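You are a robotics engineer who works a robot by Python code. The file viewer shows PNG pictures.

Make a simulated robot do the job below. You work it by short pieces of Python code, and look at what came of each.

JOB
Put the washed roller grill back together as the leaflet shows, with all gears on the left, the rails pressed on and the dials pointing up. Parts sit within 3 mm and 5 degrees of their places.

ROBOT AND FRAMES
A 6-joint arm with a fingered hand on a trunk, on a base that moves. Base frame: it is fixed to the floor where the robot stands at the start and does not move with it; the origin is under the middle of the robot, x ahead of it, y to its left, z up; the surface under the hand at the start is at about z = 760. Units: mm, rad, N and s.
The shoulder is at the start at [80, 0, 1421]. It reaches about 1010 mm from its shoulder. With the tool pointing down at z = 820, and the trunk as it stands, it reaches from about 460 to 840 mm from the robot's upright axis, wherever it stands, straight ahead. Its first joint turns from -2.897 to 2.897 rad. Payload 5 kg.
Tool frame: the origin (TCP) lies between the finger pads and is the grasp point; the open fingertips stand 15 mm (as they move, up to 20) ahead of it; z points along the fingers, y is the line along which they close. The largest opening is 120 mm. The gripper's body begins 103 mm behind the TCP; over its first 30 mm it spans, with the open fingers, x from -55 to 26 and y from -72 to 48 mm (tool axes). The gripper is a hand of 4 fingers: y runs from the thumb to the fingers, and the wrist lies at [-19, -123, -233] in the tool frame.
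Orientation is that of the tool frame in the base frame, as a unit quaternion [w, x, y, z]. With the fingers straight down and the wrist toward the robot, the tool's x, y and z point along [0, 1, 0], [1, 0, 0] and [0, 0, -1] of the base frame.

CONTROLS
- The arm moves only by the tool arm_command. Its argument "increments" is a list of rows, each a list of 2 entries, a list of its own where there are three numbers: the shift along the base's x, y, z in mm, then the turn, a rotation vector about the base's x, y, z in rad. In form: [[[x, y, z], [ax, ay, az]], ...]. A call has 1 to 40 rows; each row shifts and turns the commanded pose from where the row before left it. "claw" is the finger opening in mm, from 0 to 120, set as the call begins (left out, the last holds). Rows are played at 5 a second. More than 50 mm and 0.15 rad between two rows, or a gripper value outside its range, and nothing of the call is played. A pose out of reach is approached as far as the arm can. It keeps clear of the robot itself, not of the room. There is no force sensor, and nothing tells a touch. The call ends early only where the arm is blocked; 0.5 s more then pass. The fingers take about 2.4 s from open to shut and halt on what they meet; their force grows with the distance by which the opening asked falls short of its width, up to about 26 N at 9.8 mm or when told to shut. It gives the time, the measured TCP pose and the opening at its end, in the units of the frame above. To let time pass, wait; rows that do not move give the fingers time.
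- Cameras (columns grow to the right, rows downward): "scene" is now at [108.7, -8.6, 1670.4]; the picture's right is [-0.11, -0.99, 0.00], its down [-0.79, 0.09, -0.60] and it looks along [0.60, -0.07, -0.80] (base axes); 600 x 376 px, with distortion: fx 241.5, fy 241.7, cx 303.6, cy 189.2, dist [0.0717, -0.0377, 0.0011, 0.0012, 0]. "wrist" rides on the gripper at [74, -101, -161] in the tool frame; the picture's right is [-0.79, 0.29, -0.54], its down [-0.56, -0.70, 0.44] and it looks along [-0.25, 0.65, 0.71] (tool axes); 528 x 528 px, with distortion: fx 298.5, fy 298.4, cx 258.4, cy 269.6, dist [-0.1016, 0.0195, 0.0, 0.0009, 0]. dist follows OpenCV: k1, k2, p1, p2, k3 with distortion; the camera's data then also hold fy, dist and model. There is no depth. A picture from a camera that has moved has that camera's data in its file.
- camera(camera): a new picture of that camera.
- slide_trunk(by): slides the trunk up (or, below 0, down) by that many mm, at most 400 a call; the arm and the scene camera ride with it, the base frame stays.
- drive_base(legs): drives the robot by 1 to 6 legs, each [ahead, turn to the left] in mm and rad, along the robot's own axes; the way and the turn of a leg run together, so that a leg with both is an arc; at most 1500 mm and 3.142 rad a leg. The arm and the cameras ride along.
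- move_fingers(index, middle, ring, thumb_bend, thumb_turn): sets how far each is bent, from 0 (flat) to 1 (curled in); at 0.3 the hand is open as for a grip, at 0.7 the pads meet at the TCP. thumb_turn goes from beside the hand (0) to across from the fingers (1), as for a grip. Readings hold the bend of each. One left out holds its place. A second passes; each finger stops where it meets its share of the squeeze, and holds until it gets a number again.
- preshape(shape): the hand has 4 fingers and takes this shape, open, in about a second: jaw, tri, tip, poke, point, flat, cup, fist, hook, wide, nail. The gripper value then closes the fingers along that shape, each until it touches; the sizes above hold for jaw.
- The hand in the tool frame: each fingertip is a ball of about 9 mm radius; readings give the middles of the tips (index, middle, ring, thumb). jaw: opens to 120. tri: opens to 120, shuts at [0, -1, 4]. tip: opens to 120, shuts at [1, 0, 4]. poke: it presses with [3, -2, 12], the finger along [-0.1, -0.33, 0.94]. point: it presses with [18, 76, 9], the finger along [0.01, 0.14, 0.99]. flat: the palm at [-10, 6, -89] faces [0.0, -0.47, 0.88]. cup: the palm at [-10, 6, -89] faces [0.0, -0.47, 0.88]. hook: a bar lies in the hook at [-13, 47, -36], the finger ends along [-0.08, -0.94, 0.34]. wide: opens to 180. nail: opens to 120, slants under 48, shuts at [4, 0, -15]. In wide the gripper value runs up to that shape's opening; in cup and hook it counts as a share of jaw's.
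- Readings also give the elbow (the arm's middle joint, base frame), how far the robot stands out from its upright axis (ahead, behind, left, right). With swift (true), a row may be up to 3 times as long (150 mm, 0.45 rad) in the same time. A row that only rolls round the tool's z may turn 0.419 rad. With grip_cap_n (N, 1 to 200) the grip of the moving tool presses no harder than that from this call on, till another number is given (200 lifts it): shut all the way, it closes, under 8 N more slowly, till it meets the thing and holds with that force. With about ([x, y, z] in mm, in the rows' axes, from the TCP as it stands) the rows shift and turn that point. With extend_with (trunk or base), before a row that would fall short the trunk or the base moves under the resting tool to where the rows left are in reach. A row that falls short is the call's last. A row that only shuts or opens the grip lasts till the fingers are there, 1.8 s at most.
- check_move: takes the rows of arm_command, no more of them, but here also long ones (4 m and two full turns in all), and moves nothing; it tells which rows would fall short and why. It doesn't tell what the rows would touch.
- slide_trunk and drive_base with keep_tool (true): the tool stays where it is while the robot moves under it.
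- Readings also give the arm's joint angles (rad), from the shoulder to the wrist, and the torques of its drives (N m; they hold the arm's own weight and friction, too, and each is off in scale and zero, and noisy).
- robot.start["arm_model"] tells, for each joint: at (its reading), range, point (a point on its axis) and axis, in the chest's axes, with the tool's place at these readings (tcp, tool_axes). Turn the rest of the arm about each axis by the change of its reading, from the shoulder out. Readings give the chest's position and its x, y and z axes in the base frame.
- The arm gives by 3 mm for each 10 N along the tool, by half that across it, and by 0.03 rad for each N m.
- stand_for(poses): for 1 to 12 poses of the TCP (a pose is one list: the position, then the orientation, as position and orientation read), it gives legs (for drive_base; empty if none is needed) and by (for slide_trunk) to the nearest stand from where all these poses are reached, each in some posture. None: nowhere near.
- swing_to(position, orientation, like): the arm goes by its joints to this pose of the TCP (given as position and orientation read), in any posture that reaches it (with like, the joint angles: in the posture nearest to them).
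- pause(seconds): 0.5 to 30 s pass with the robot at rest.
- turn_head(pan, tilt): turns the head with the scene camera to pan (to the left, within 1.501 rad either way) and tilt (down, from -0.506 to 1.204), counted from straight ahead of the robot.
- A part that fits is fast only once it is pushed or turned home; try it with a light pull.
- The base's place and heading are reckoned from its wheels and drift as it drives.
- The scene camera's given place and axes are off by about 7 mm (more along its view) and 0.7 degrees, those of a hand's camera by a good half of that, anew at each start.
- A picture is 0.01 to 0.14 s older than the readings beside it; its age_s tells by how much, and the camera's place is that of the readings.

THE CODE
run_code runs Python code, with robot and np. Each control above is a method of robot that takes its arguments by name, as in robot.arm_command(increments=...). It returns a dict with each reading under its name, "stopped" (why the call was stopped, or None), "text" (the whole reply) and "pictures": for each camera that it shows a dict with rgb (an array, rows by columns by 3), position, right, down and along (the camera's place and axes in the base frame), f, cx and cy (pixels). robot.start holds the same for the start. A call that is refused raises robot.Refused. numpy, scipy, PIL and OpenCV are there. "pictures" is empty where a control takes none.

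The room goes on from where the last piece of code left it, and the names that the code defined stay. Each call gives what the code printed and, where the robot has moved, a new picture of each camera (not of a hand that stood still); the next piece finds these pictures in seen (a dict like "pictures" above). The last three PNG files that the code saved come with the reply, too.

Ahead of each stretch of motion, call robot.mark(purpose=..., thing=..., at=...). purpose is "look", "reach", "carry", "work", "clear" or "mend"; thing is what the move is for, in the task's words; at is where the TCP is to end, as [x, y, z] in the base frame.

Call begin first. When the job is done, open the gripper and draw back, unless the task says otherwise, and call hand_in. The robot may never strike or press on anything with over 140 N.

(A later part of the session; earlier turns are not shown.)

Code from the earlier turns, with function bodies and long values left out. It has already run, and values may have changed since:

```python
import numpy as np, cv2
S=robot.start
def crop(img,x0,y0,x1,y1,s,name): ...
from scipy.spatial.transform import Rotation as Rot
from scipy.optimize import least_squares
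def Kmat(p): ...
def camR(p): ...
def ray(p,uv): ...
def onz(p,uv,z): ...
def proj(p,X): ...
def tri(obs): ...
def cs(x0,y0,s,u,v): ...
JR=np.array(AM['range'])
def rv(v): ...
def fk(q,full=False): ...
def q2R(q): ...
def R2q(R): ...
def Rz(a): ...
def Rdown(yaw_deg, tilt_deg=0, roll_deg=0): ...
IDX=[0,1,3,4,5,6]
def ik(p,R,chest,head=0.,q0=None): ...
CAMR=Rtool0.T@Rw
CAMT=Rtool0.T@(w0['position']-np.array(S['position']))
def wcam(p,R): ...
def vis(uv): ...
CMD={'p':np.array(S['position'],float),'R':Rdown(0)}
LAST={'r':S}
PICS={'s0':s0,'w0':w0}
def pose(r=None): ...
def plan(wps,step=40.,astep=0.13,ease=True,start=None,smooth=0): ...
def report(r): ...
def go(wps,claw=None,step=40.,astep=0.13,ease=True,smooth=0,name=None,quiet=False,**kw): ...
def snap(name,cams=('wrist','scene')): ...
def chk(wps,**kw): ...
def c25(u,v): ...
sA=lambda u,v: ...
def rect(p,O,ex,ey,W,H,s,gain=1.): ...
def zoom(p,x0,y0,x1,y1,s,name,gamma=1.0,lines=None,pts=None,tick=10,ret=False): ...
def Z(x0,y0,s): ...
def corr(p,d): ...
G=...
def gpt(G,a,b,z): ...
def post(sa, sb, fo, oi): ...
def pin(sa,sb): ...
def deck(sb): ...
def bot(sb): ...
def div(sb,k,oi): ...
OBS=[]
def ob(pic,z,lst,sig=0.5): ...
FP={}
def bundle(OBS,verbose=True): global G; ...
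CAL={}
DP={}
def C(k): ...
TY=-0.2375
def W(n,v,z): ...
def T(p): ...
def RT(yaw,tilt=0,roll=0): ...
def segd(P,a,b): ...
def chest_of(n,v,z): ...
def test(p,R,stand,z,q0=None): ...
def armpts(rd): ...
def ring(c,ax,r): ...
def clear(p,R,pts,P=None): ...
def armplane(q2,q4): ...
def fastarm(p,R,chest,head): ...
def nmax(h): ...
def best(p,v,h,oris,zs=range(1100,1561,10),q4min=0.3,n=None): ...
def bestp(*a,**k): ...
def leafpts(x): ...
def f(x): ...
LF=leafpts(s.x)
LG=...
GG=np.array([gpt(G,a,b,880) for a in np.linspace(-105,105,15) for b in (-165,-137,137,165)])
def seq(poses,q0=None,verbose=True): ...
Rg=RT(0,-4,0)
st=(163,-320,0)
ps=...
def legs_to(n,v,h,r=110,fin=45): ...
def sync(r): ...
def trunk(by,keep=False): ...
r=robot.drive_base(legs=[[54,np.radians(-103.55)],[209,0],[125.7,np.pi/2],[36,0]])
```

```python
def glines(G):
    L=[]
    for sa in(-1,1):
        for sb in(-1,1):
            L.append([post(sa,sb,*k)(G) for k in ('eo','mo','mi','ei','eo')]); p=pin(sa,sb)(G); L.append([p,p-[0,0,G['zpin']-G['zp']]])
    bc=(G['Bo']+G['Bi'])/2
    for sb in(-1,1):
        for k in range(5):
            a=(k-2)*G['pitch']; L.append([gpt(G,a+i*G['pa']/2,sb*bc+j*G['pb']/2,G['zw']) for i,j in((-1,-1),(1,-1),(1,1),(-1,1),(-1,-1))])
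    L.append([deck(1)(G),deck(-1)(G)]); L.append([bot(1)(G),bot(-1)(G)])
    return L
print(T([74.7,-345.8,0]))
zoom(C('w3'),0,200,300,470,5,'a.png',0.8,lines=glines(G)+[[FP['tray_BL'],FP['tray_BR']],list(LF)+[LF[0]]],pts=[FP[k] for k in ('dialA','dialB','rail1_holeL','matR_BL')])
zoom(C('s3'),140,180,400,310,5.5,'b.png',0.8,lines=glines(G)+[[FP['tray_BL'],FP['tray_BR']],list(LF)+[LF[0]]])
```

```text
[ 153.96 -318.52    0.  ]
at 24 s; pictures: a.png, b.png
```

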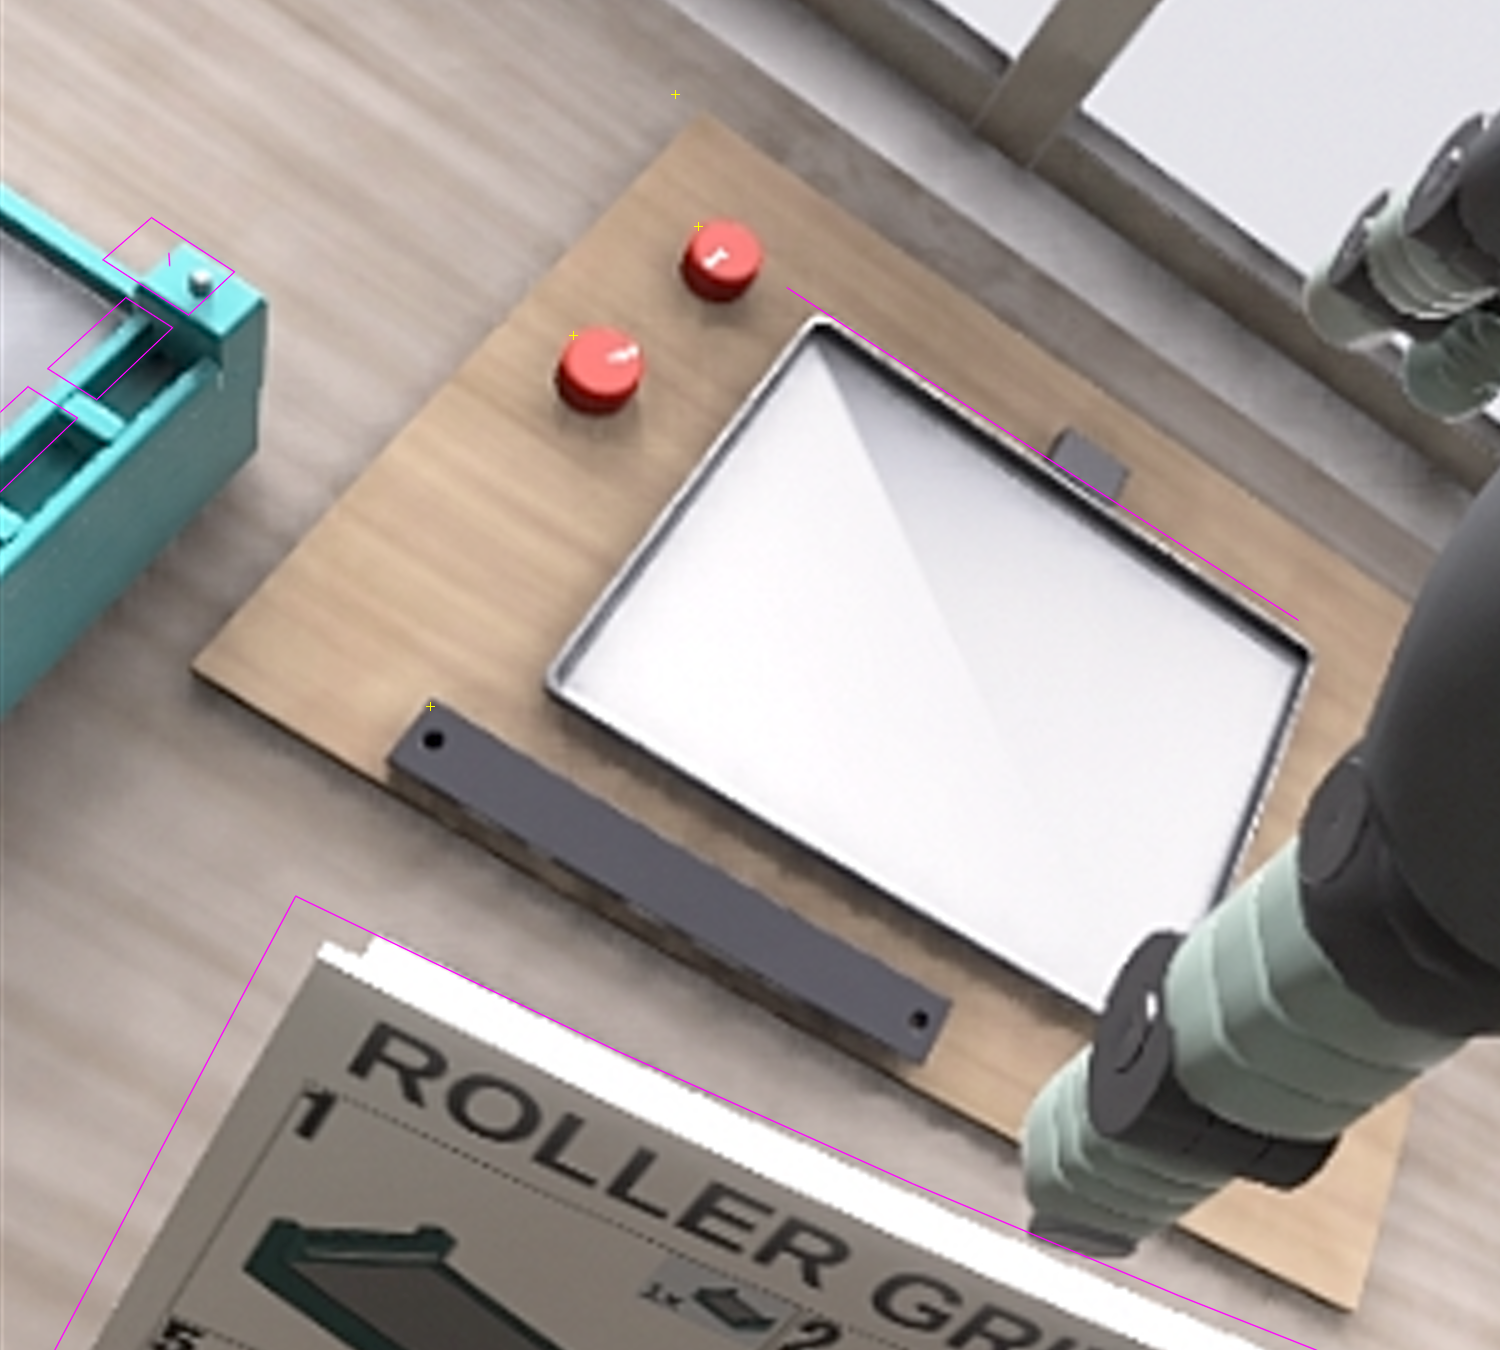

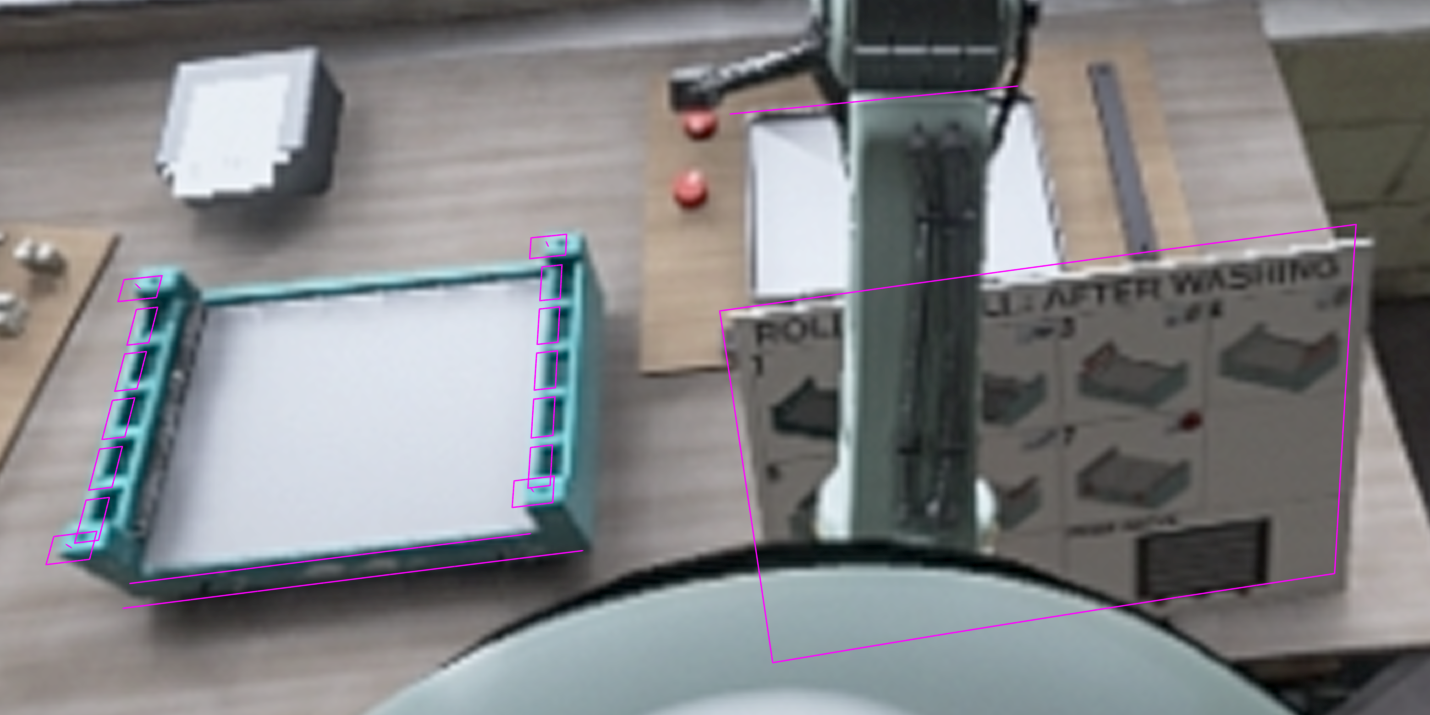

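```python
STAND={k:0 for k in PICS}; STAND['w3']=STAND['s3']=1
SE={0:np.zeros(3),1:np.zeros(3)}; CUR=1
def se2(p,t):
    if not np.any(t): return p
    R=Rz(t[2]); o=dict(p); o['position']=R@np.array(p['position'])+[t[0],t[1],0]
    for k in('right','down','along'): o[k]=R@np.array(p[k])
    return o
def C(k): return se2(corr(PICS[k],CAL[k[0]]+DP.get(k,0)),SE[STAND.get(k,CUR)])
EXTRA=[]   # extra residual functions f(g,dw,fp)
def bundle(OBS,verbose=True,show=None):
    global G
    names=sorted({o[1] for o in OBS if isinstance(o[1],str)}); pics=sorted({o[0] for o in OBS}); gk=list(G)
    for k in pics: STAND.setdefault(k,CUR)
    sts=sorted({STAND[k] for k in pics}-{CUR})
    for n in names:
        if n not in FP:
            oo=[(C(o[0]),o[2]) for o in OBS if isinstance(o[1],str) and o[1]==n]
            FP[n]=tri(oo)[0] if len(oo)>1 else onz(oo[0][0],oo[0][1],770)[0]
    ng=len(gk); i1=ng+12; i2=i1+6*len(pics); i3=i2+3*len(sts)
    x0=np.r_[[G[k] for k in gk],CAL['w'],CAL['s'],np.concatenate([DP.get(k,np.zeros(6)) for k in pics]),np.concatenate([SE[s] for s in sts]+[[]]),np.concatenate([FP[n] for n in names])]
    def unpack(x):
        se=dict(zip(sts,x[i2:i3].reshape(-1,3))); se[CUR]=np.zeros(3)
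        return dict(zip(gk,x[:ng])),x[ng:ng+6],x[ng+6:i1],x[i1:i2].reshape(-1,6),se,dict(zip(names,x[i3:].reshape(-1,3)))
    by={k:[o for o in OBS if o[0]==k] for k in pics}
    fp0=x0[i3:].copy()
    def f(x,raw=False):
        g,dw,ds,dp,se,fp=unpack(x); r=[];rw={}
        for i,k in enumerate(pics):
            c=se2(corr(PICS[k],(dw if k[0]=='w' else ds)+dp[i]),se[STAND[k]])
            X=np.array([fp[o[1]] if isinstance(o[1],str) else o[1](g) for o in by[k]])
            e=proj(c,X)-np.array([o[2] for o in by[k]]); rw[k]=e
            r.append((e/np.array([o[3] for o in by[k]])[:,None]).ravel())
        if raw: return rw
        r+= [dw/np.r_[[2.5]*3,[0.005]*3],ds/np.r_[[5,5,8],[0.009]*3],(dp/np.r_[[0.7]*3,[0.002]*3]).ravel(),(x[i3:]-fp0)/200]
        for e in EXTRA: r.append(np.atleast_1d(e(g,dw,fp)))
        return np.concatenate(r)
    s=least_squares(f,x0,x_scale='jac',loss='soft_l1',f_scale=2,max_nfev=30)
    g,dw,ds,dp,se,fp=unpack(s.x); G=g; FP.update(fp); CAL['w']=dw; CAL['s']=ds; SE.update(se)
    for i,k in enumerate(pics): DP[k]=dp[i]
    sd=np.sqrt(np.diag(np.linalg.pinv(s.jac.T@s.jac)))
    if verbose:
        print({k:round(float(v),4 if k=='yaw' else 1) for k,v in g.items()}); print('sd',sd[:ng]); print('dw',dw[:3],np.degrees(dw[3:]),'sd',sd[ng:ng+3],np.degrees(sd[ng+3:ng+6])); print('ds',ds[:3],np.degrees(ds[3:])); print('SE',{k:(v[:2],np.degrees(v[2]).round(2)) for k,v in SE.items()})
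        print(' | '.join('%s %.2f %.1f@%d'%(k,np.sqrt((e**2).mean()),np.abs(e).max(),np.abs(e).max(1).argmax()) for k,e in f(s.x,True).items()))
        for i,n in enumerate(names):
            if show is None or any(n.startswith(q) for q in show): print(n,FP[n],'T',T(FP[n]),'sd',sd[i3+3*i:i3+3*i+3])
ob('w3',Z(0,200,5),[(post(1,-1,'m','i'),(135,283)),(post(1,-1,'e','i'),(184,241)),(post(1,-1,'e','o'),(268,299)),(post(1,-1,'m','o'),(220,338)),(pin(1,-1),(200,278)),(div(-1,4,'o'),(110,443)),
  (lambda G:gpt(G,G['A'],-G['Bo'],G['z0']),(259,450)),('matR_BL',(700,113)),('matR_FL',(191,664)),('matR_FR',(1355,1308)),('tray_BL',(817,313)),('tray_BR',(1318,650)),('tray_FL',(543,686)),('dialA',(724,253)),('dialB',(602,361)),('rail1_holeL',(433,740)),('rail1_holeR',(919,1019)),('lfTL',(316,955)),('tabL',(1070,427)),('tabR',(1131,468))])
ob('s3',Z(140,180,5.5),[(post(1,-1,'e','o'),(583,231)),(post(1,1,'e','i'),(180,268)),(post(-1,-1,'e','o'),(567,497)),(post(-1,1,'e','o'),(60,558)),(deck(1),(145,573)),(deck(-1),(540,530)),(bot(-1),(592,548)),(bot(1),(140,598)),
  ('matR_FL',(640,371)),('matL_BR',(119,233)),('tray_BL',(749,116)),('tray_BR',(1031,95)),('dialB',(690,184)),('rail2_holeB',(1103,69)),('rail2_holeF',(1145,247)),('lfTL',(727,318)),('lfTR',(1373,243))],0.6)
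ob('w0',Z(370,370,8),[('tabL',(688,572)),('tabR',(752,640)),('tray_FL',(385,1100))],0.8)
ob('s0',Z(340,140,10),[('tabL',(598,214)),('tabR',(675,218))],0.6)
ob('s0',lambda u,v:cs(340,145,9,u,v),[('tray_FL',(350,442))],0.6)
def flat(g,dw,fp):
    z=np.array([fp[k][2] for k in ('matR_BL','matR_FL','matR_FR','matL_BR','matL_FR') if k in fp]); t=np.array([fp[k][2] for k in ('tray_BL','tray_BR','tray_FL','tray_FR') if k in fp])
    return np.r_[(z-z.mean())/0.5,(t-t.mean())/0.5,(fp['rail1_holeL'][2]-fp['rail1_holeR'][2])/0.5,(fp['rail2_holeB'][2]-fp['rail2_holeF'][2])/0.5,(fp['rail2_holeB'][2]-fp['rail1_holeL'][2])/0.5,(fp['tabL'][2]-fp['tabR'][2])/0.5,(fp['lfTL'][2]-fp['lfTR'][2])/1,(fp['dialA'][2]-fp['dialB'][2])/0.5]
EXTRA=[flat]
bundle(OBS)
```

```text
{'gx': 684.9, 'gy': -130.3, 'yaw': -0.2548, 'z0': 760.9, 'A': 104.5, 'Bo': 164.9, 'Bi': 137.4, 'PL': 18.1, 'zp': 870.8, 'zpin': 878.2, 'zd': 813.1, 'zw': 854.9, 'pitch': 36.1, 'pa': 29.2, 'pb': 15.4}
sd [2.44 2.21 0.   3.79 0.39 0.5  0.43 0.29 3.52 3.53 3.67 3.56 0.22 0.58 0.35]
dw [-3.46  0.39 -5.44] [-0.13 -0.23  0.36] sd [2.28 1.69 2.42] [0.12 0.11 0.14]
ds [3.   1.96 3.35] [-0.43  0.18  0.43]
SE {0: (array([0.81, 2.22]), np.float64(-1.02)), 1: (array([0., 0.]), np.float64(0.0))}
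s0 0.28 1.2@25 | s3 0.36 0.8@15 | w0 0.51 1.7@25 | w1 0.36 1.0@1 | w2 0.29 0.4@2 | w3 0.24 0.7@12
dialA [ 882.04 -434.52  778.51] T [ 959.51 -214.81  778.51] sd [2.97 2.58 3.86]
dialB [ 814.73 -408.74  778.63] T [ 888.02 -205.58  778.63] sd [2.72 2.41 3.85]
lfBL [ 418.28 -375.26  749.39] T [ 494.82 -266.32  749.39] sd [2.32 2.79 7.9 ]
lfTL [ 562.15 -403.78 1018.72] T [ 641.37 -260.18 1018.72] sd [1.64 1.78 3.49]
lfTR [ 473.6  -814.77 1018.44] T [ 652.   -680.47 1018.44] sd [2.66 3.38 3.58]
matL_BR [954.21  69.   756.87] T [911.19 291.56 756.87] sd [3.96 3.12 3.93]
matL_FR [625.53 221.18 756.94] T [555.93 362.15 756.94] sd [3.29 2.86 3.94]
matR_BL [ 958.07 -403.88  757.03] T [1026.19 -167.14  757.03] sd [3.26 2.77 3.91]
matR_FL [ 668.44 -327.76  756.82] T [ 726.78 -161.29  756.82] sd [2.35 2.14 3.91]
matR_FR [ 547.55 -795.24  756.92] T [ 719.28 -644.09  756.92] sd [2.46 3.08 3.94]
rail1_holeL [ 665.49 -405.95  769.24] T [ 742.32 -237.98  769.24] sd [2.38 2.15 4.03]
rail1_holeR [ 617.52 -591.35  769.24] T [ 739.31 -429.47  769.24] sd [2.33 2.43 4.06]
rail2_holeB [ 812.22 -813.43  769.21] T [ 980.8  -599.5   769.21] sd [3.3  3.8  4.04]
rail2_holeF [ 626.96 -766.3   769.21] T [ 789.65 -597.28  769.21] sd [4.05 4.06 4.07]
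tabL [ 871.77 -599.44  770.63] T [ 988.34 -377.51  770.63] sd [3.23 2.96 4.19]
tabR [ 863.07 -632.52  770.69] T [ 987.65 -411.71  770.69] sd [3.24 3.02 4.19]
tray_BL [ 875.56 -479.44  771.52] T [ 963.78 -259.99  771.52] sd [3.01 2.62 3.94]
tray_BR [ 809.43 -739.02  771.26] T [ 960.58 -527.84  771.26] sd [3.01 3.07 3.96]
tray_FL [ 693.89 -432.07  771.3 ] T [ 776.06 -256.69  771.3 ] sd [2.52 2.25 3.95]
at 24 s; pictures: none, as the robot has not moved
```

```python
def toolpose(k):
    p=PICS[k]; R=camR(p)@CAMR.T; return np.array(p['position'])-R@CAMT,R
for k in ('w0','w1','w2','w3'):
    rd=PICS[k].get('rd',S); R=q2R(rd['orientation']); print(k,R.T@(PICS[k]['position']-np.array(rd['position'])),np.degrees(Rot.from_matrix(CAMR.T@R.T@camR(PICS[k])).as_rotvec()))
def tipsw(k):
    rd=PICS[k].get('rd',S); R=q2R(rd['orientation']); return np.array(rd['fingertips'])@R.T+np.array(rd['position'])
def tiplines(k,c,col,r=9): return [(ring(t,t-c['position'],r),col) for t in tipsw(k)]
c=C('w2'); c=corr(PICS['w2'],CAL['w']); 
def tl2(k):
    c=corr(PICS[k],CAL['w']); return c,tiplines(k,c,(255,0,255))
c,L=tl2('w2'); zoom(c,190,380,280,465,12,'a.png',0.9,lines=L)
zoom(c,250,215,350,300,12,'b.png',0.7,lines=L)
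print(proj(PICS['w2'],tipsw('w2')),proj(c,tipsw('w2')))
```

```text
w0 [  72.2 -100.9 -161. ] [-0. -0. -0.]
w1 [  73.08 -100.23 -159.99] [0.08 0.12 0.11]
w2 [  73.32  -99.49 -162.09] [ 0.04  0.03 -0.05]
w3 [  71.71 -100.26 -161.53] [-0.05  0.11 -0.01]
[[270.39 260.12]
 [290.99 275.31]
 [313.69 286.17]
 [216.07 438.62]] [[275.39 259.06]
 [295.55 273.82]
 [317.81 284.32]
 [225.78 432.04]]
at 24 s; pictures: a.png, b.png
```

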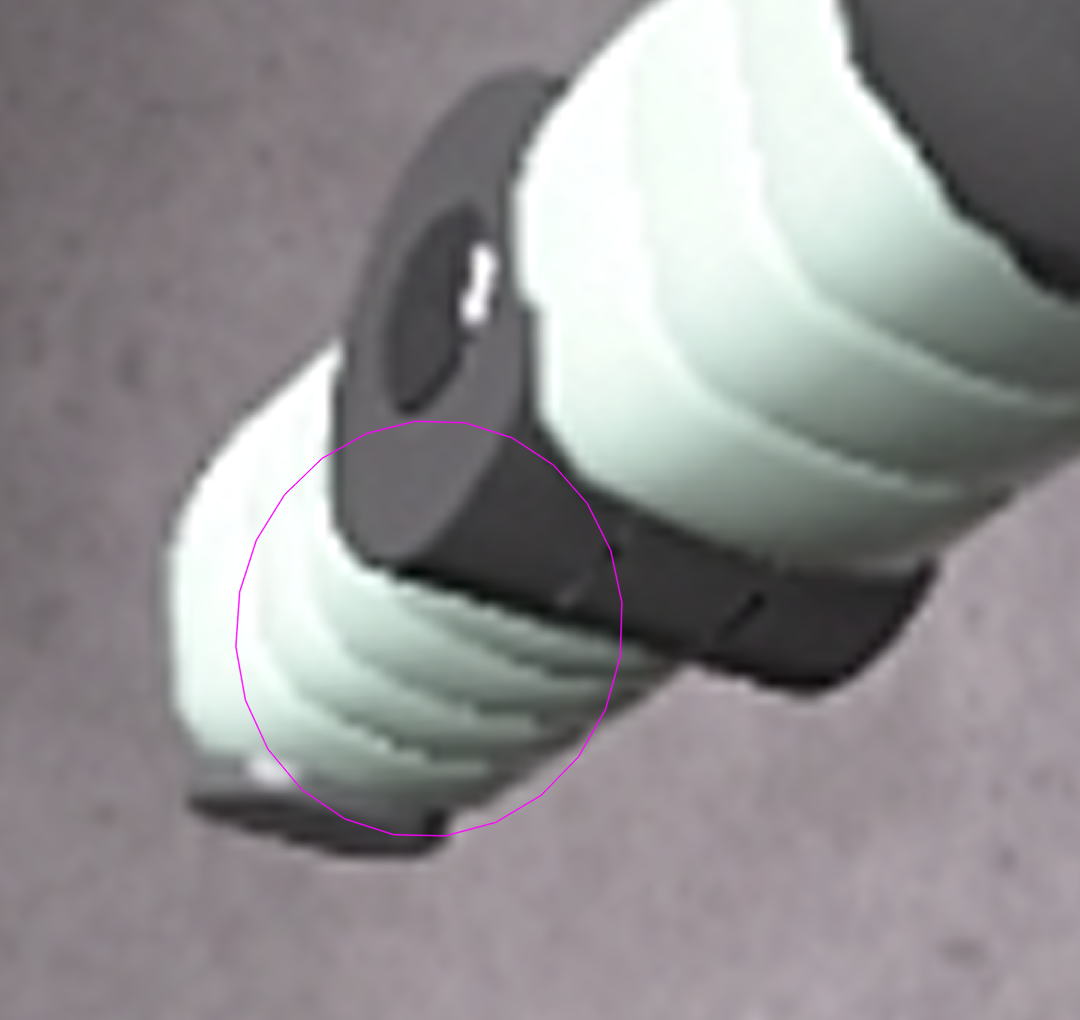

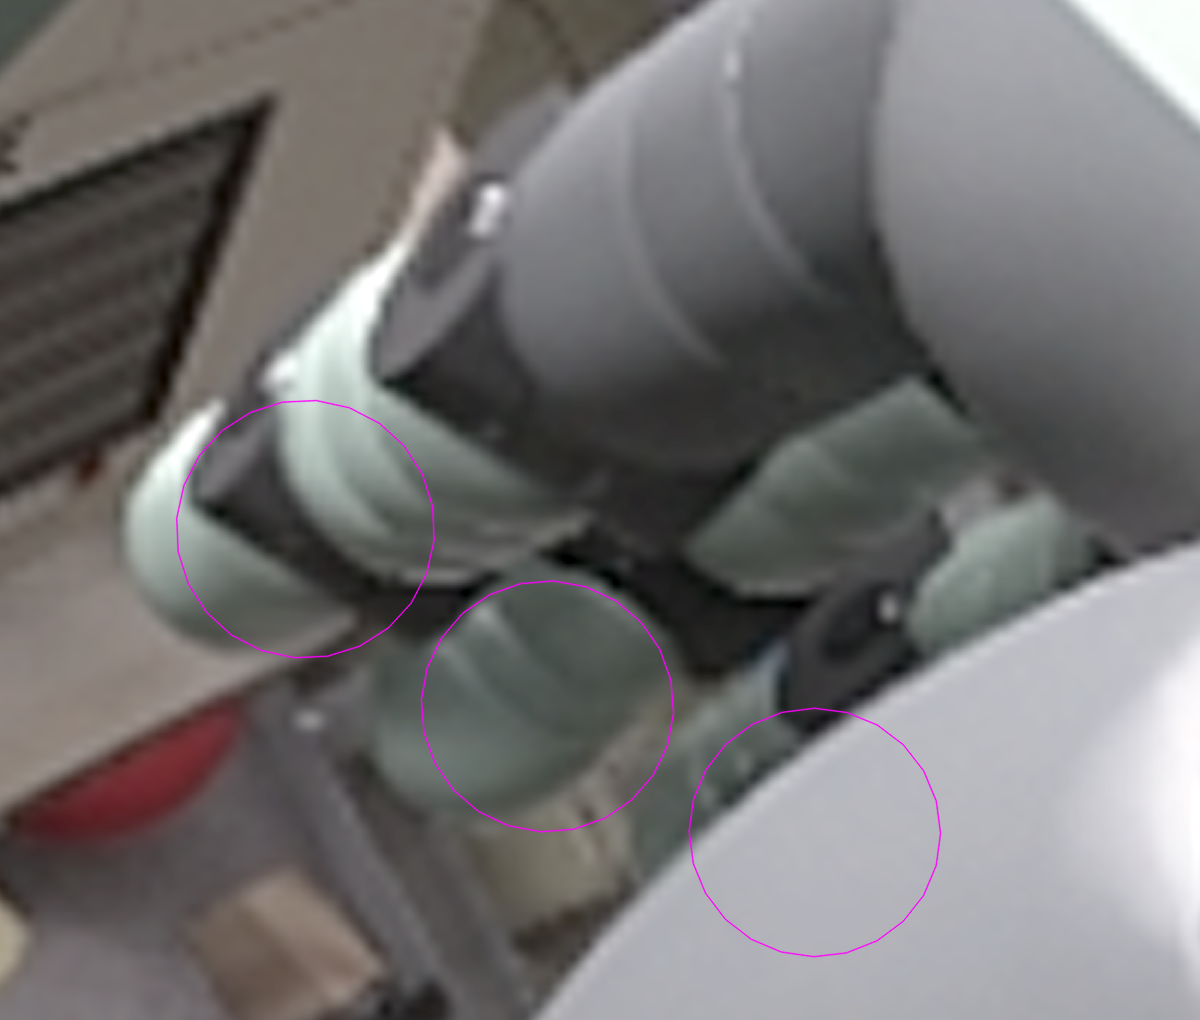

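```python
def avgcam():
    global CAMT,CAMR
    ts=[];rs=[]
    for k,p in PICS.items():
        if k[0]!='w': continue
        rd=p.get('rd',S); R=q2R(rd['orientation']); ts.append(R.T@(p['position']-np.array(rd['position']))); rs.append(R.T@camR(p))
    CAMT=np.mean(ts,0); CAMR=Rot.from_matrix(np.array(rs)).mean().as_matrix(); return np.std(ts,0)
print(avgcam(),CAMT)
def toolcam(dw=None): return corr(wcam(np.zeros(3),np.eye(3)),CAL['w'] if dw is None else dw)
TIPOBS=[([8.3,68.3,3.7],(271.2,258.7)),([-14.3,68.9,4.4],(291.4,272.5)),([0.7,-68.4,2.2],(220,432))]
def tipres(g,dw,fp): return ((proj(toolcam(dw),[t[0] for t in TIPOBS])-np.array([t[1] for t in TIPOBS]))/np.array([1.,1.2,2.])[:,None]).ravel()
EXTRA=[flat,tipres]
bundle(OBS); print(tipres(G,CAL['w'],FP))
TY=G['yaw']; TYd=np.degrees(TY)
print('grill',T([G['gx'],G['gy'],0]),'base',T([74.7,-345.8,0]),T(LAST['r']['chest position']))
for k in ('tabL','tabR','tray_BL','tray_BR','tray_FL','lfTL','lfTR'): print(k,T(FP[k]))
```

```text
[0.65 0.5  0.77] [  72.58 -100.22 -161.15]
{'gx': 686.1, 'gy': -132.0, 'yaw': -0.2561, 'z0': 763.7, 'A': 104.5, 'Bo': 164.9, 'Bi': 137.5, 'PL': 18.2, 'zp': 873.6, 'zpin': 881.0, 'zd': 815.9, 'zw': 857.7, 'pitch': 36.1, 'pa': 29.2, 'pb': 15.4}
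sd [2.13 1.43 0.   2.34 0.37 0.47 0.4  0.28 1.94 1.95 2.19 2.   0.21 0.57 0.35]
dw [-0.37 -0.66 -6.61] [-0.15 -0.2   0.44] sd [0.68 0.71 1.49] [0.11 0.11 0.13]
ds [3.77 0.55 1.33] [-0.38  0.24  0.51]
SE {0: (array([1.44, 2.19]), np.float64(-1.01)), 1: (array([0., 0.]), np.float64(0.0))}
s0 0.28 1.2@25 | s3 0.36 0.9@15 | w0 0.51 1.7@25 | w1 0.37 1.0@1 | w2 0.34 0.6@2 | w3 0.25 0.7@12
dialA [ 883.03 -436.65  781.29] T [ 960.97 -216.64  781.29] sd [2.56 1.94 2.44]
dialB [ 815.7  -410.74  781.4 ] T [ 889.44 -207.29  781.4 ] sd [2.32 1.78 2.44]
lfBL [ 418.79 -376.28  753.11] T [ 495.57 -267.19  753.11] sd [2.08 2.76 6.94]
lfTL [ 562.8  -405.46 1021.51] T [ 642.4  -261.67 1021.51] sd [1.34 1.22 1.99]
lfTR [ 473.38 -816.2  1021.37] T [ 652.12 -681.92 1021.37] sd [2.27 3.23 2.07]
matL_BR [956.03  66.98 759.64] T [913.44 290.03 759.64] sd [3.66 2.26 2.58]
matL_FR [627.26 219.72 759.71] T [557.96 361.13 759.71] sd [3.07 2.15 2.58]
matR_BL [ 959.17 -406.1   759.81] T [1027.79 -169.03  759.81] sd [2.87 2.09 2.54]
matR_FL [ 669.39 -329.49  759.59] T [ 728.12 -162.75  759.59] sd [2.04 1.55 2.55]
matR_FR [ 547.79 -796.97  759.69] T [ 719.92 -645.71  759.69] sd [2.02 2.85 2.59]
rail1_holeL [ 666.38 -407.73  771.89] T [ 743.6  -239.51  771.89] sd [2.05 1.61 2.72]
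rail1_holeR [ 618.08 -593.19  771.89] T [ 740.3  -431.12  771.89] sd [1.94 2.03 2.76]
rail2_holeB [ 812.7  -815.71  771.85] T [ 981.81 -601.61  771.85] sd [2.88 3.49 2.73]
rail2_holeF [ 627.3  -768.14  771.85] T [ 790.42 -598.99  771.85] sd [3.8  3.86 2.78]
tabL [ 872.55 -601.67  773.34] T [ 989.62 -379.49  773.34] sd [2.82 2.47 2.94]
tabR [ 863.79 -634.76  773.39] T [ 988.88 -413.72  773.39] sd [2.83 2.56 2.94]
tray_BL [ 876.51 -481.6   774.23] T [ 965.21 -261.86  774.23] sd [2.6  2.01 2.58]
tray_BR [ 809.97 -741.22  773.96] T [ 961.62 -529.85  773.96] sd [2.56 2.69 2.61]
tray_FL [ 694.75 -433.92  774.  ] T [ 777.33 -258.28  774.  ] sd [2.17 1.71 2.59]
[ 0.25 -0.18  0.23  0.58  0.38 -0.69]
grill [697.2  46.1   0. ] base [ 159.86 -315.6     0.  ] [ 161.   -315.61 1555.2 ]
tabL [ 996.5  -361.02  773.34]
tabR [ 996.41 -395.25  773.39]
tray_BL [ 969.92 -243.86  774.23]
tray_BR [ 971.31 -511.87  773.96]
tray_FL [ 782.   -243.78  774.  ]
lfTL [ 647.15 -249.68 1021.51]
lfTR [ 664.69 -669.67 1021.37]
at 24 s; pictures: none, as the robot has not moved
```

```python
LF=np.array([FP['lfTL']+[0,0,0]]*4); 
def setleaf():
    global LF,LG,GG
    TL,TR=FP['lfTL'],FP['lfTR']; d=FP['lfBL']-TL; d=d*(TL[2]-756)/-d[2]
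    LF=np.array([TL+d,TR+d,TR,TL]); LG=np.array([LF[0]*(1-a)*(1-b)+LF[1]*a*(1-b)+LF[2]*a*b+LF[3]*(1-a)*b for a in np.linspace(0,1,60) for b in np.linspace(0,1,25)])
    GG=np.array([gpt(G,a,b,G['zpin']) for a in np.linspace(-105,105,15) for b in (-165,-137,137,165)])
setleaf()
def here():
    r=LAST['r']; c=np.array(r['chest position']); a=np.array(r['chest axes'])[0]; return c,np.arctan2(a[1],a[0])
def sim(wps,z=None,every=1,q0=None,start=None,**kw):
    rows,ps=plan(wps,start=start,**kw); c,h=here(); q=np.array(LAST['r']['joint angles']) if q0 is None else q0
    if z is not None: c=c.copy(); c[2]=z
    out=[]
    for i,(p,R) in enumerate(ps):
        q,e,pts=ik(p,R,c,h,q); out.append((e,clear(p,R,pts).min(),clear(p,R,pts,GG).min(),*q[IDX],pts[3][2]))
    out=np.array(out); print(len(ps),'rows; max err %.1f leaf %.0f grill %.0f elbow z %.0f'%(out[:,0].max(),out[:,1].min(),out[:,2].min(),out[:,9].min()),'qmin',out[:,3:9].min(0),'qmax',out[:,3:9].max(0),'end',q[IDX]); return q
c,h=here()
for tilt in (0,-4,-8):
  for z in range(1410,1360,-5):
    p=W(982,-378,776);R=RT(0,tilt); r=fastarm(p,R,np.r_[c[:2],z],h)
    if r: print(tilt,z,round(r[0],2),clear(p,R,r[2]).round()[:3])
```

```text
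0 1410 0.53 [99.  2.  1.]
0 1405 0.57 [95. -4. -5.]
0 1400 0.61 [ 92.  -9. -11.]
0 1395 0.64 [ 88. -13. -16.]
0 1390 0.67 [ 86. -17. -21.]
0 1385 0.7 [ 83. -21. -25.]
0 1380 0.73 [ 81. -24. -29.]
0 1375 0.76 [ 79. -27. -34.]
0 1370 0.78 [ 77. -29. -38.]
0 1365 0.8 [ 75. -30. -41.]
-4 1405 0.37 [107.  22.  26.]
-4 1400 0.44 [99. 12. 16.]
-4 1395 0.49 [92.  4.  9.]
-4 1390 0.54 [87. -2.  2.]
-4 1385 0.58 [82. -9. -4.]
-4 1380 0.61 [ 78. -14.  -9.]
-4 1375 0.64 [ 75. -19. -14.]
-4 1370 0.67 [ 72. -24. -19.]
-4 1365 0.7 [ 69. -29. -24.]
-8 1385 0.32 [103.  29.  35.]
-8 1380 0.4 [91. 17. 23.]
-8 1375 0.46 [83.  8. 14.]
-8 1370 0.51 [77.  1.  7.]
-8 1365 0.54 [72. -5.  1.]
at 24 s; pictures: none, as the robot has not moved
```

```python
Rg=RT(0,-4,0); pA=W(982,-378,928)
wp=[(W(850,-365,1090),RT(0,-2)),(pA,Rg)]
sim(wp,smooth=2); rows,_=plan(wp,smooth=2); cm=robot.check_move(increments=rows); print(cm['text'])
if 'every row is in reach' in cm['text']:
    r=robot.preshape(shape='tri'); LAST['r']=r
    go(wp,claw=46,smooth=2,name='4'); print(LAST['r']['text'])
```

```text
11 rows; max err 0.0 leaf 137 grill 267 elbow z 1163 qmin [ 0.16  0.19  0.4   0.08 -1.72 -0.2 ] qmax [ 0.17  0.85  2.16  0.11 -0.68 -0.11] end [ 0.16  0.85  0.4   0.11 -0.68 -0.2 ]
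every row is in reach
fingertips at the last pose, as now bent (base frame): [[922.0, -625.0, 920.0], [918.0, -646.0, 918.0], [912.0, -668.0, 924.0], [788.0, -598.0, 931.0]]
t 27.6 pos [ 853.2 -615.2  928. ] err [-1.02 -0.78  0.  ] aerr deg [ 0.09  0.32 -0.37] w 46.6 stop None
  q [0.162, 0.862, 0.0, 0.367, 0.113, -0.665, -0.197] tq [0.56, 29.07, 0.09, 9.05, 0.09, 1.02, 0.23] chest [75.1, -345.9, 1556.1] elbow [464.3, -490.8, 1319.1]
time: 27.6
position: [853.2, -615.2, 928.0]
orientation: [-0.03, 0.793, 0.608, -0.023]
width: 46.6
shape: tri
bend: [0.55, 0.55, 0.95, 0.54, 1.0]
fingertips: [[11.3, 32.3, 6.2], [-10.6, 32.4, 5.2], [-32.7, -8.6, -64.9], [-0.3, -33.0, 2.9]]
joint angles: [0.162, 0.862, 0.0, 0.367, 0.113, -0.665, -0.197]
joint torques: [0.56, 29.07, 0.09, 9.05, 0.09, 1.02, 0.23]
elbow: [464.3, -490.8, 1319.1]
joints allow a turn about the tool's z of: [0.524, 0.0]
trunk travel left (down, up): [-835.0, 5.0]
robot x, y, heading: [74.5, -345.7, -0.23]
stands out: [898.0, 296.0, 338.0, 338.0]
chest position: [75.1, -345.9, 1556.1]
chest axes: [[0.9743, -0.2254, -0.0004], [0.2254, 0.9743, 0.0002], [0.0004, -0.0002, 1.0]]
head pan, tilt: [-0.11, 0.925]
at 28 s; pictures: scene, wrist
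```

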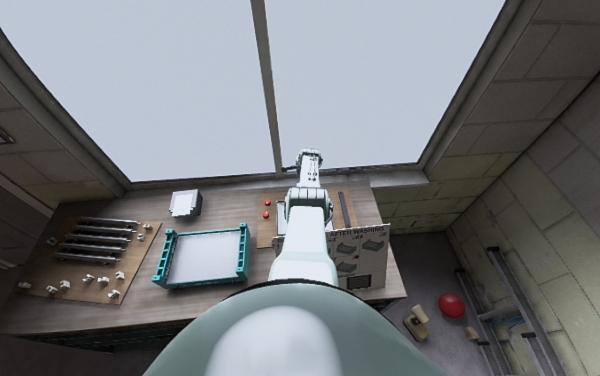

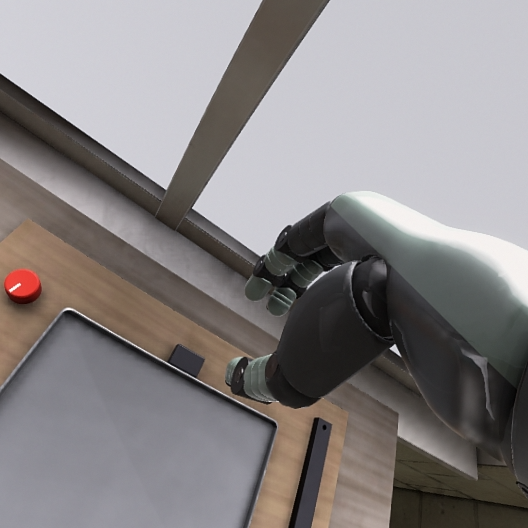

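```python
c=C('w4'); STAND['w4']=STAND['s4']=1
P=[FP[k] for k in ('tabL','tabR','tray_BL','tray_BR','dialA','rail2_holeB','matR_BL')]
zoom(c,0,210,230,400,6.5,'a.png',0.7,pts=P)
zoom(c,200,250,380,470,6,'b.png',0.7,pts=P,lines=tiplines('w4',c,(255,0,255)))
```

```text
at 28 s; pictures: a.png, b.png
```

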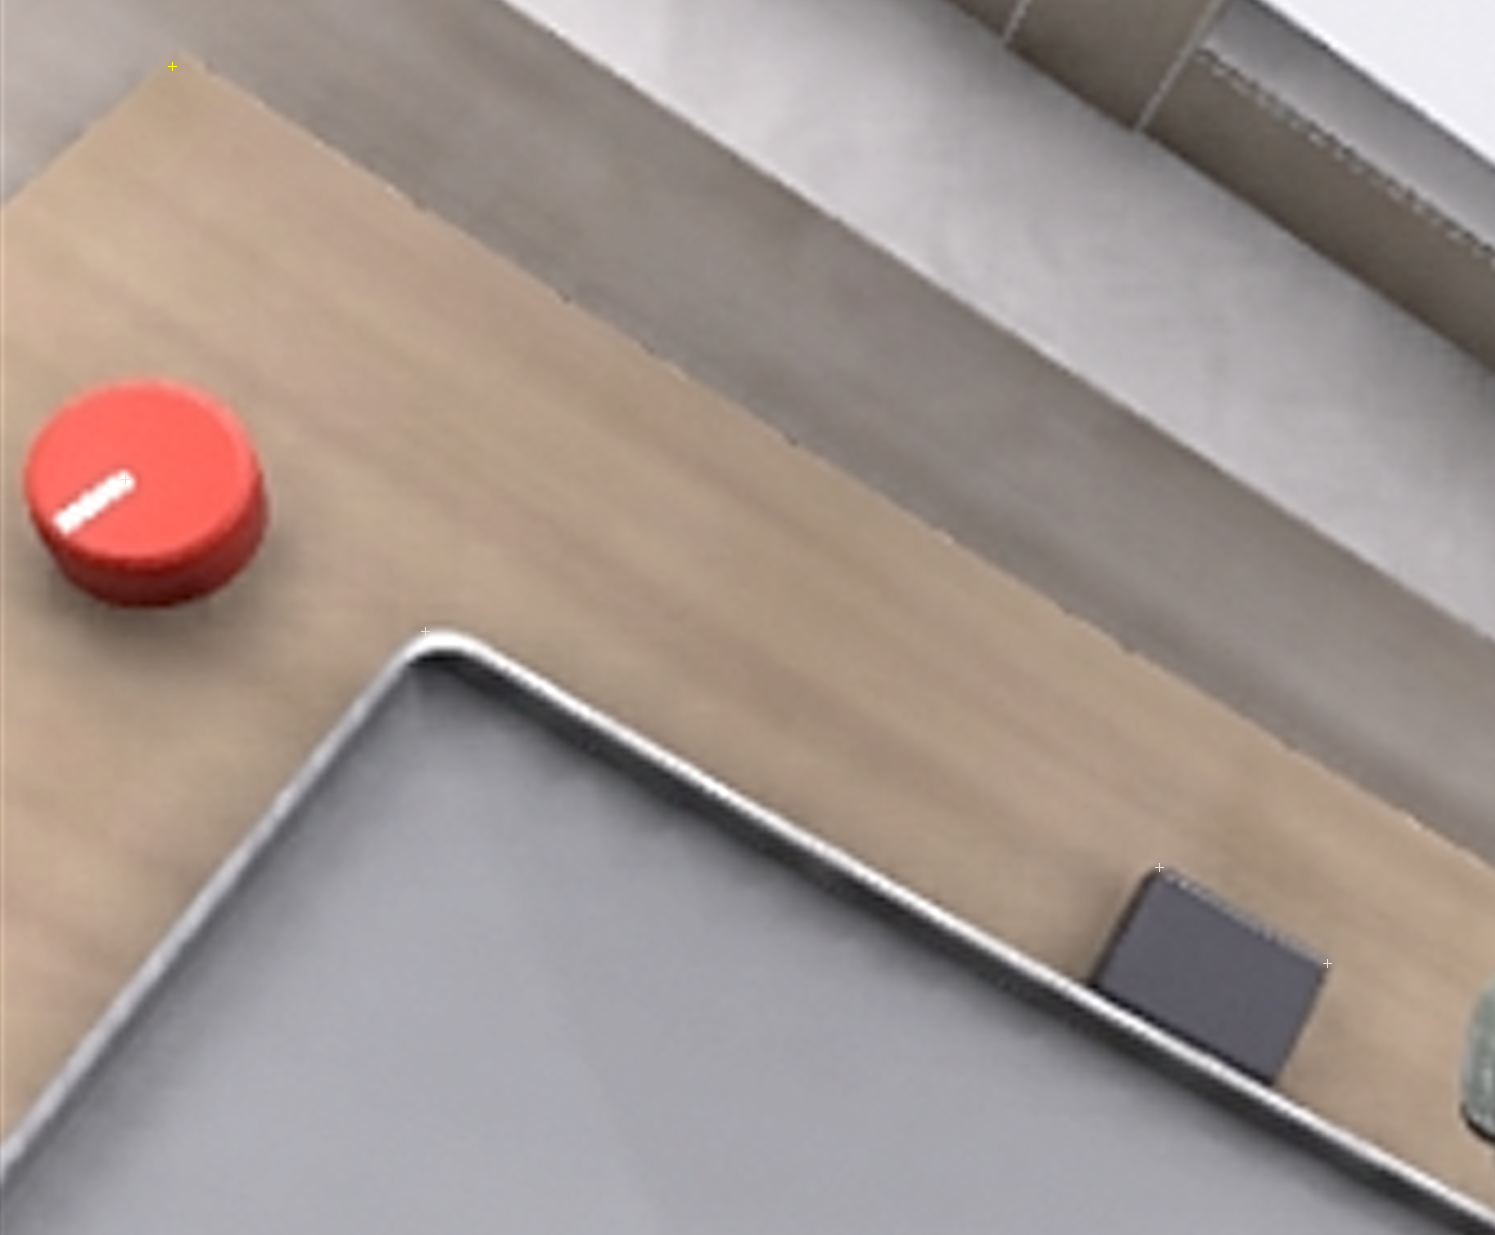

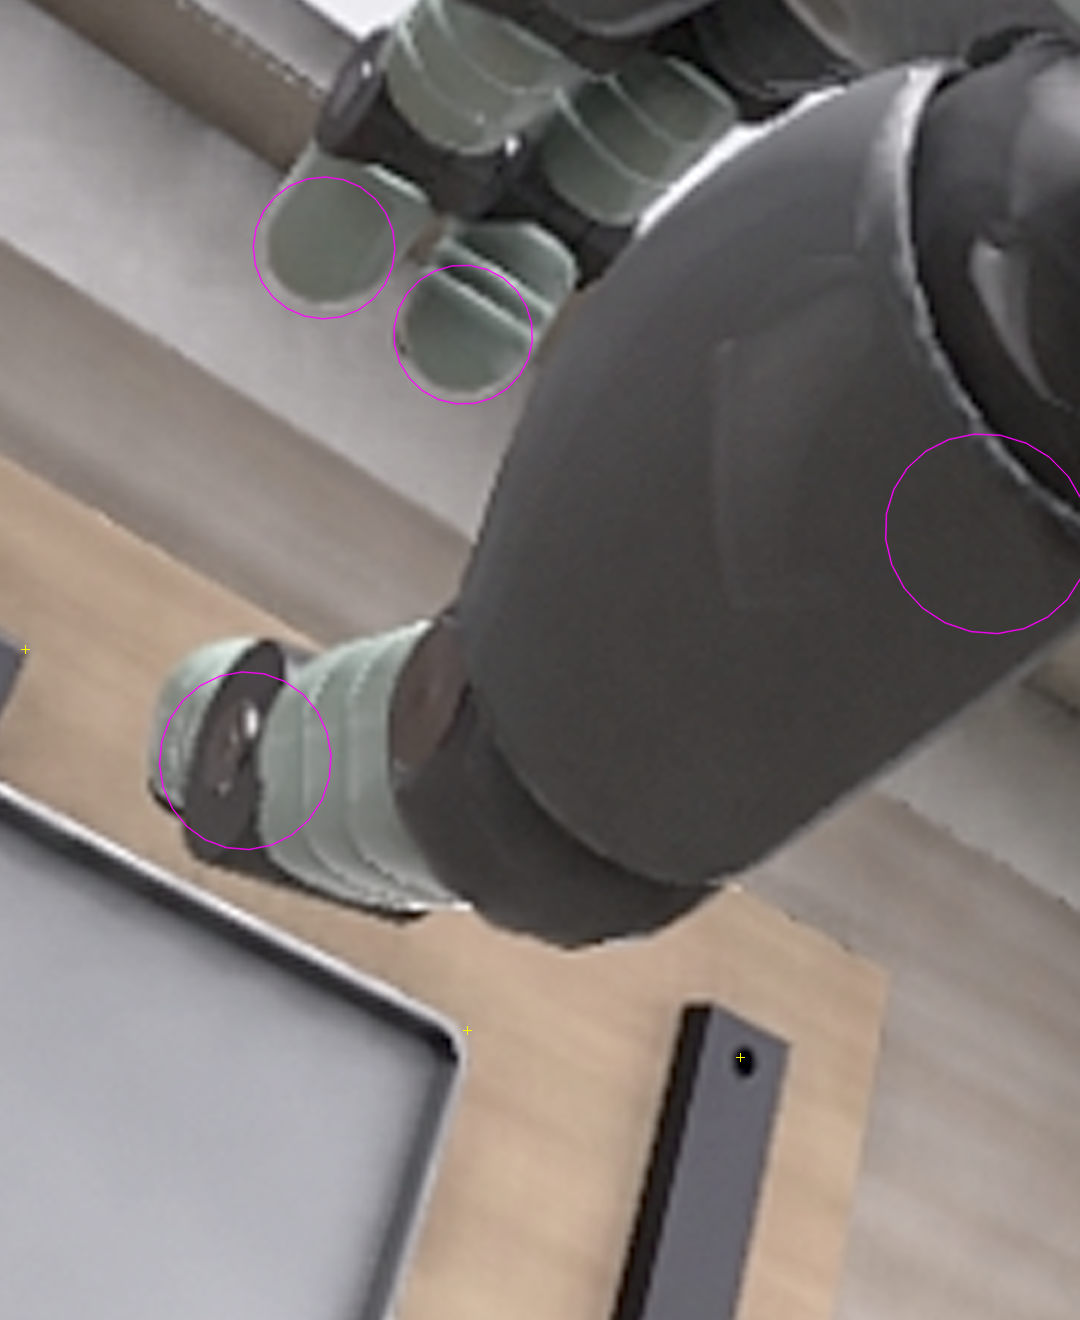

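```python
ob('w4',Z(0,210,6.5),[('matR_BL',(178,52)),('dialA',(142,473)),('tray_BL',(436,620)),('tabL',(1157,866)),('tabR',(1331,964))])
ob('w4',Z(200,250,6),[('tray_BR',(472,1040)),('rail2_holeB',(744,1061)),('matR_BR',(889,970))])
TIPOBS+=[([11.3,32.3,6.2],Z(200,250,6)(326,243)),([-10.6,32.4,5.2],Z(200,250,6)(464,332))]
def tipres(g,dw,fp): return ((proj(toolcam(dw),[t[0] for t in TIPOBS])-np.array([t[1] for t in TIPOBS]))/np.array([1.,1.2,2.]+[0.7]*(len(TIPOBS)-3))[:,None]).ravel()
def flat(g,dw,fp):
    z=np.array([fp[k][2] for k in ('matR_BL','matR_FL','matR_FR','matR_BR','matL_BR','matL_FR') if k in fp]); t=np.array([fp[k][2] for k in ('tray_BL','tray_BR','tray_FL','tray_FR') if k in fp])
    return np.r_[(z-z.mean())/0.5,(t-t.mean())/0.5,(fp['rail1_holeL'][2]-fp['rail1_holeR'][2])/0.5,(fp['rail2_holeB'][2]-fp['rail2_holeF'][2])/0.5,(fp['rail2_holeB'][2]-fp['rail1_holeL'][2])/0.5,(fp['tabL'][2]-fp['tabR'][2])/0.5,(fp['lfTL'][2]-fp['lfTR'][2])/1,(fp['dialA'][2]-fp['dialB'][2])/0.5]
EXTRA=[flat,tipres]; avgcam(); bundle(OBS); setleaf()
c=C('w4'); z=Z(0,210,6.5); zr=FP['tray_BL'][2]
def onn(c,uv,n):
    d=T(ray(c,uv)); o=T(c['position']); return o+d*((n-o[0])/d[:,0])[:,None]
e=T(onz(c,[z(800,827),z(800,849),z(1400,1157),z(1400,1178)],zr)); print(e)
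print('floor',onn(c,[z(800,893),z(1400,1226)],e[1,0]))
print('tab',T(onz(c,[z(1157,866),z(1331,964),z(1272,1082),z(1098,985)],FP['tabL'][2])))
print('left rim',T(onz(c,[z(200,915),z(215,925)],zr)))
print('tips',T(tipsw('w4')),'tcp',T(LAST['r']['position']))
```

```text
{'gx': 687.4, 'gy': -132.2, 'yaw': -0.2584, 'z0': 764.2, 'A': 104.5, 'Bo': 164.9, 'Bi': 137.5, 'PL': 18.1, 'zp': 874.1, 'zpin': 881.4, 'zd': 816.3, 'zw': 858.2, 'pitch': 36.1, 'pa': 29.2, 'pb': 15.4}
sd [1.74 1.12 0.   2.04 0.33 0.42 0.37 0.28 1.65 1.67 1.91 1.7  0.2  0.57 0.35]
dw [-0.46 -0.84 -6.61] [-0.14 -0.17  0.43] sd [0.51 0.56 1.39] [0.11 0.1  0.13]
ds [3.46 0.71 1.19] [-0.33  0.25  0.57]
SE {0: (array([2.84, 3.31]), np.float64(-1.13)), 1: (array([0., 0.]), np.float64(0.0))}
s0 0.28 1.1@25 | s3 0.37 0.9@3 | w0 0.52 1.7@25 | w1 0.37 1.0@1 | w2 0.36 0.6@2 | w3 0.27 0.7@12 | w4 0.18 0.5@5
dialA [ 884.09 -438.03  781.5 ] T [ 966.21 -199.79  781.5 ] sd [1.5  1.16 1.95]
dialB [ 816.53 -411.26  781.69] T [ 894.08 -191.01  781.69] sd [1.59 1.32 1.97]
lfBL [ 419.7  -376.27  752.59] T [ 501.33 -257.68  752.59] sd [1.84 2.66 6.89]
lfTL [ 563.38 -405.45 1021.7 ] T [ 647.71 -249.51 1021.7 ] sd [1.05 1.02 1.88]
lfTR [ 473.28 -816.11 1021.56] T [ 664.58 -669.61 1021.56] sd [1.91 3.04 1.97]
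matL_BR [957.19  66.21 760.98] T [909.2  306.51 760.98] sd [3.09 1.88 2.08]
matL_FR [629.42 219.41 761.05] T [553.31 371.7  761.05] sd [2.77 1.91 2.09]
matR_BL [ 960.29 -406.17  761.2 ] T [1031.86 -149.67  761.2 ] sd [1.76 1.27 2.  ]
matR_BR [ 838.76 -873.2   761.03] T [1032.6  -632.25  761.03] sd [1.68 2.71 2.09]
matR_FL [ 670.05 -329.64  760.88] T [ 731.7  -149.16  760.88] sd [1.49 1.22 2.07]
matR_FR [ 548.01 -796.12  761.03] T [ 731.81 -631.34  761.03] sd [1.55 2.32 2.09]
rail1_holeL [ 667.07 -407.82  772.62] T [ 748.62 -225.54  772.62] sd [1.5  1.24 2.39]
rail1_holeR [ 618.57 -593.1   772.62] T [ 748.63 -417.07  772.62] sd [1.43 1.65 2.44]
rail2_holeB [ 812.37 -815.92  772.6 ] T [ 992.55 -583.52  772.6 ] sd [1.5  2.46 2.39]
rail2_holeF [ 627.46 -768.11  772.6 ] T [ 801.56 -584.11  772.6 ] sd [3.49 3.59 2.45]
tabL [ 872.11 -600.76  774.94] T [ 995.84 -360.25  774.94] sd [1.51 1.38 2.41]
tabR [ 863.41 -634.62  774.98] T [ 996.01 -395.21  774.98] sd [1.49 1.49 2.41]
tray_BL [ 877.73 -482.24  775.12] T [ 971.26 -244.17  775.12] sd [1.49 1.15 2.04]
tray_BR [ 808.93 -741.44  775.  ] T [ 970.36 -512.34  775.  ] sd [1.41 1.76 2.09]
tray_FL [ 695.38 -434.03  774.93] T [ 782.64 -243.72  774.93] sd [1.6  1.32 2.09]
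[[ 972.21 -306.79  775.12]
 [ 969.26 -308.64  775.12]
 [ 972.43 -420.81  775.12]
 [ 969.31 -422.29  775.12]]
floor [[ 969.26 -312.99  748.74]
 [ 969.26 -437.65  743.  ]]
tab [[ 995.76 -360.06  774.94]
 [ 995.97 -395.23  774.94]
 [ 973.38 -394.59  774.94]
 [ 973.6  -360.73  774.94]]
left rim [[ 920.22 -244.18  775.12]
 [ 920.04 -246.6   775.12]]
tips [[1013.02 -367.91  919.38]
 [1013.06 -389.81  920.37]
 [ 977.33 -411.68  993.36]
 [ 948.08 -379.09  927.6 ]] tcp [ 981.21 -379.01  928.  ]
at 28 s; pictures: none, as the robot has not moved
```

```python
Rg=RT(0,0,0); c0,h=here()
for zt in (1430,1426,1422,1418):
    p=W(983,-377.5,776); r=fastarm(p,Rg,np.r_[c0[:2],zt],h); print(zt,r and (round(r[0],2),clear(p,Rg,r[2]).round()[:3]))
pB=W(983,-377.5,776+1556-1425)
rows,_=plan([(pB,Rg)],step=12); cm=robot.check_move(increments=rows); print(cm['text'])
if 'every row is in reach' in cm['text']:
    go([(pB,Rg)],claw=42,step=12)
    pts,p,R=armpts(LAST['r']); dz=np.array([0,0,776-p[2]]); print('clearance at grasp',clear(p+dz,R,pts+dz))
```

```text
1430 None
1426 None
1422 (np.float64(0.33), array([119.,  26.,  24.]))
1418 (np.float64(0.41), array([111.,  17.,  15.]))
every row is in reach
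fingertips at the last pose, as now bent (base frame): [[890.0, -613.0, 902.0], [884.0, -634.0, 902.0], [839.0, -645.0, 972.0], [824.0, -607.0, 904.0]]
t 28.4 pos [ 855.4 -615.8  908.7] err [ 0.09 -1.61  1.7 ] aerr deg [-0.3   0.2  -0.28] w 40.3 stop None
  q [0.164, 0.852, 0.0, 0.297, 0.15, -0.513, -0.237] tq [0.62, 28.84, 0.04, 8.55, 0.3, 1.34, 0.15] chest [75.3, -344.5, 1556.4] elbow [460.0, -487.3, 1318.3]
clearance at grasp [122.07  30.2   28.45 155.12 205.98 217.9 ]
at 28 s; pictures: scene, wrist
```

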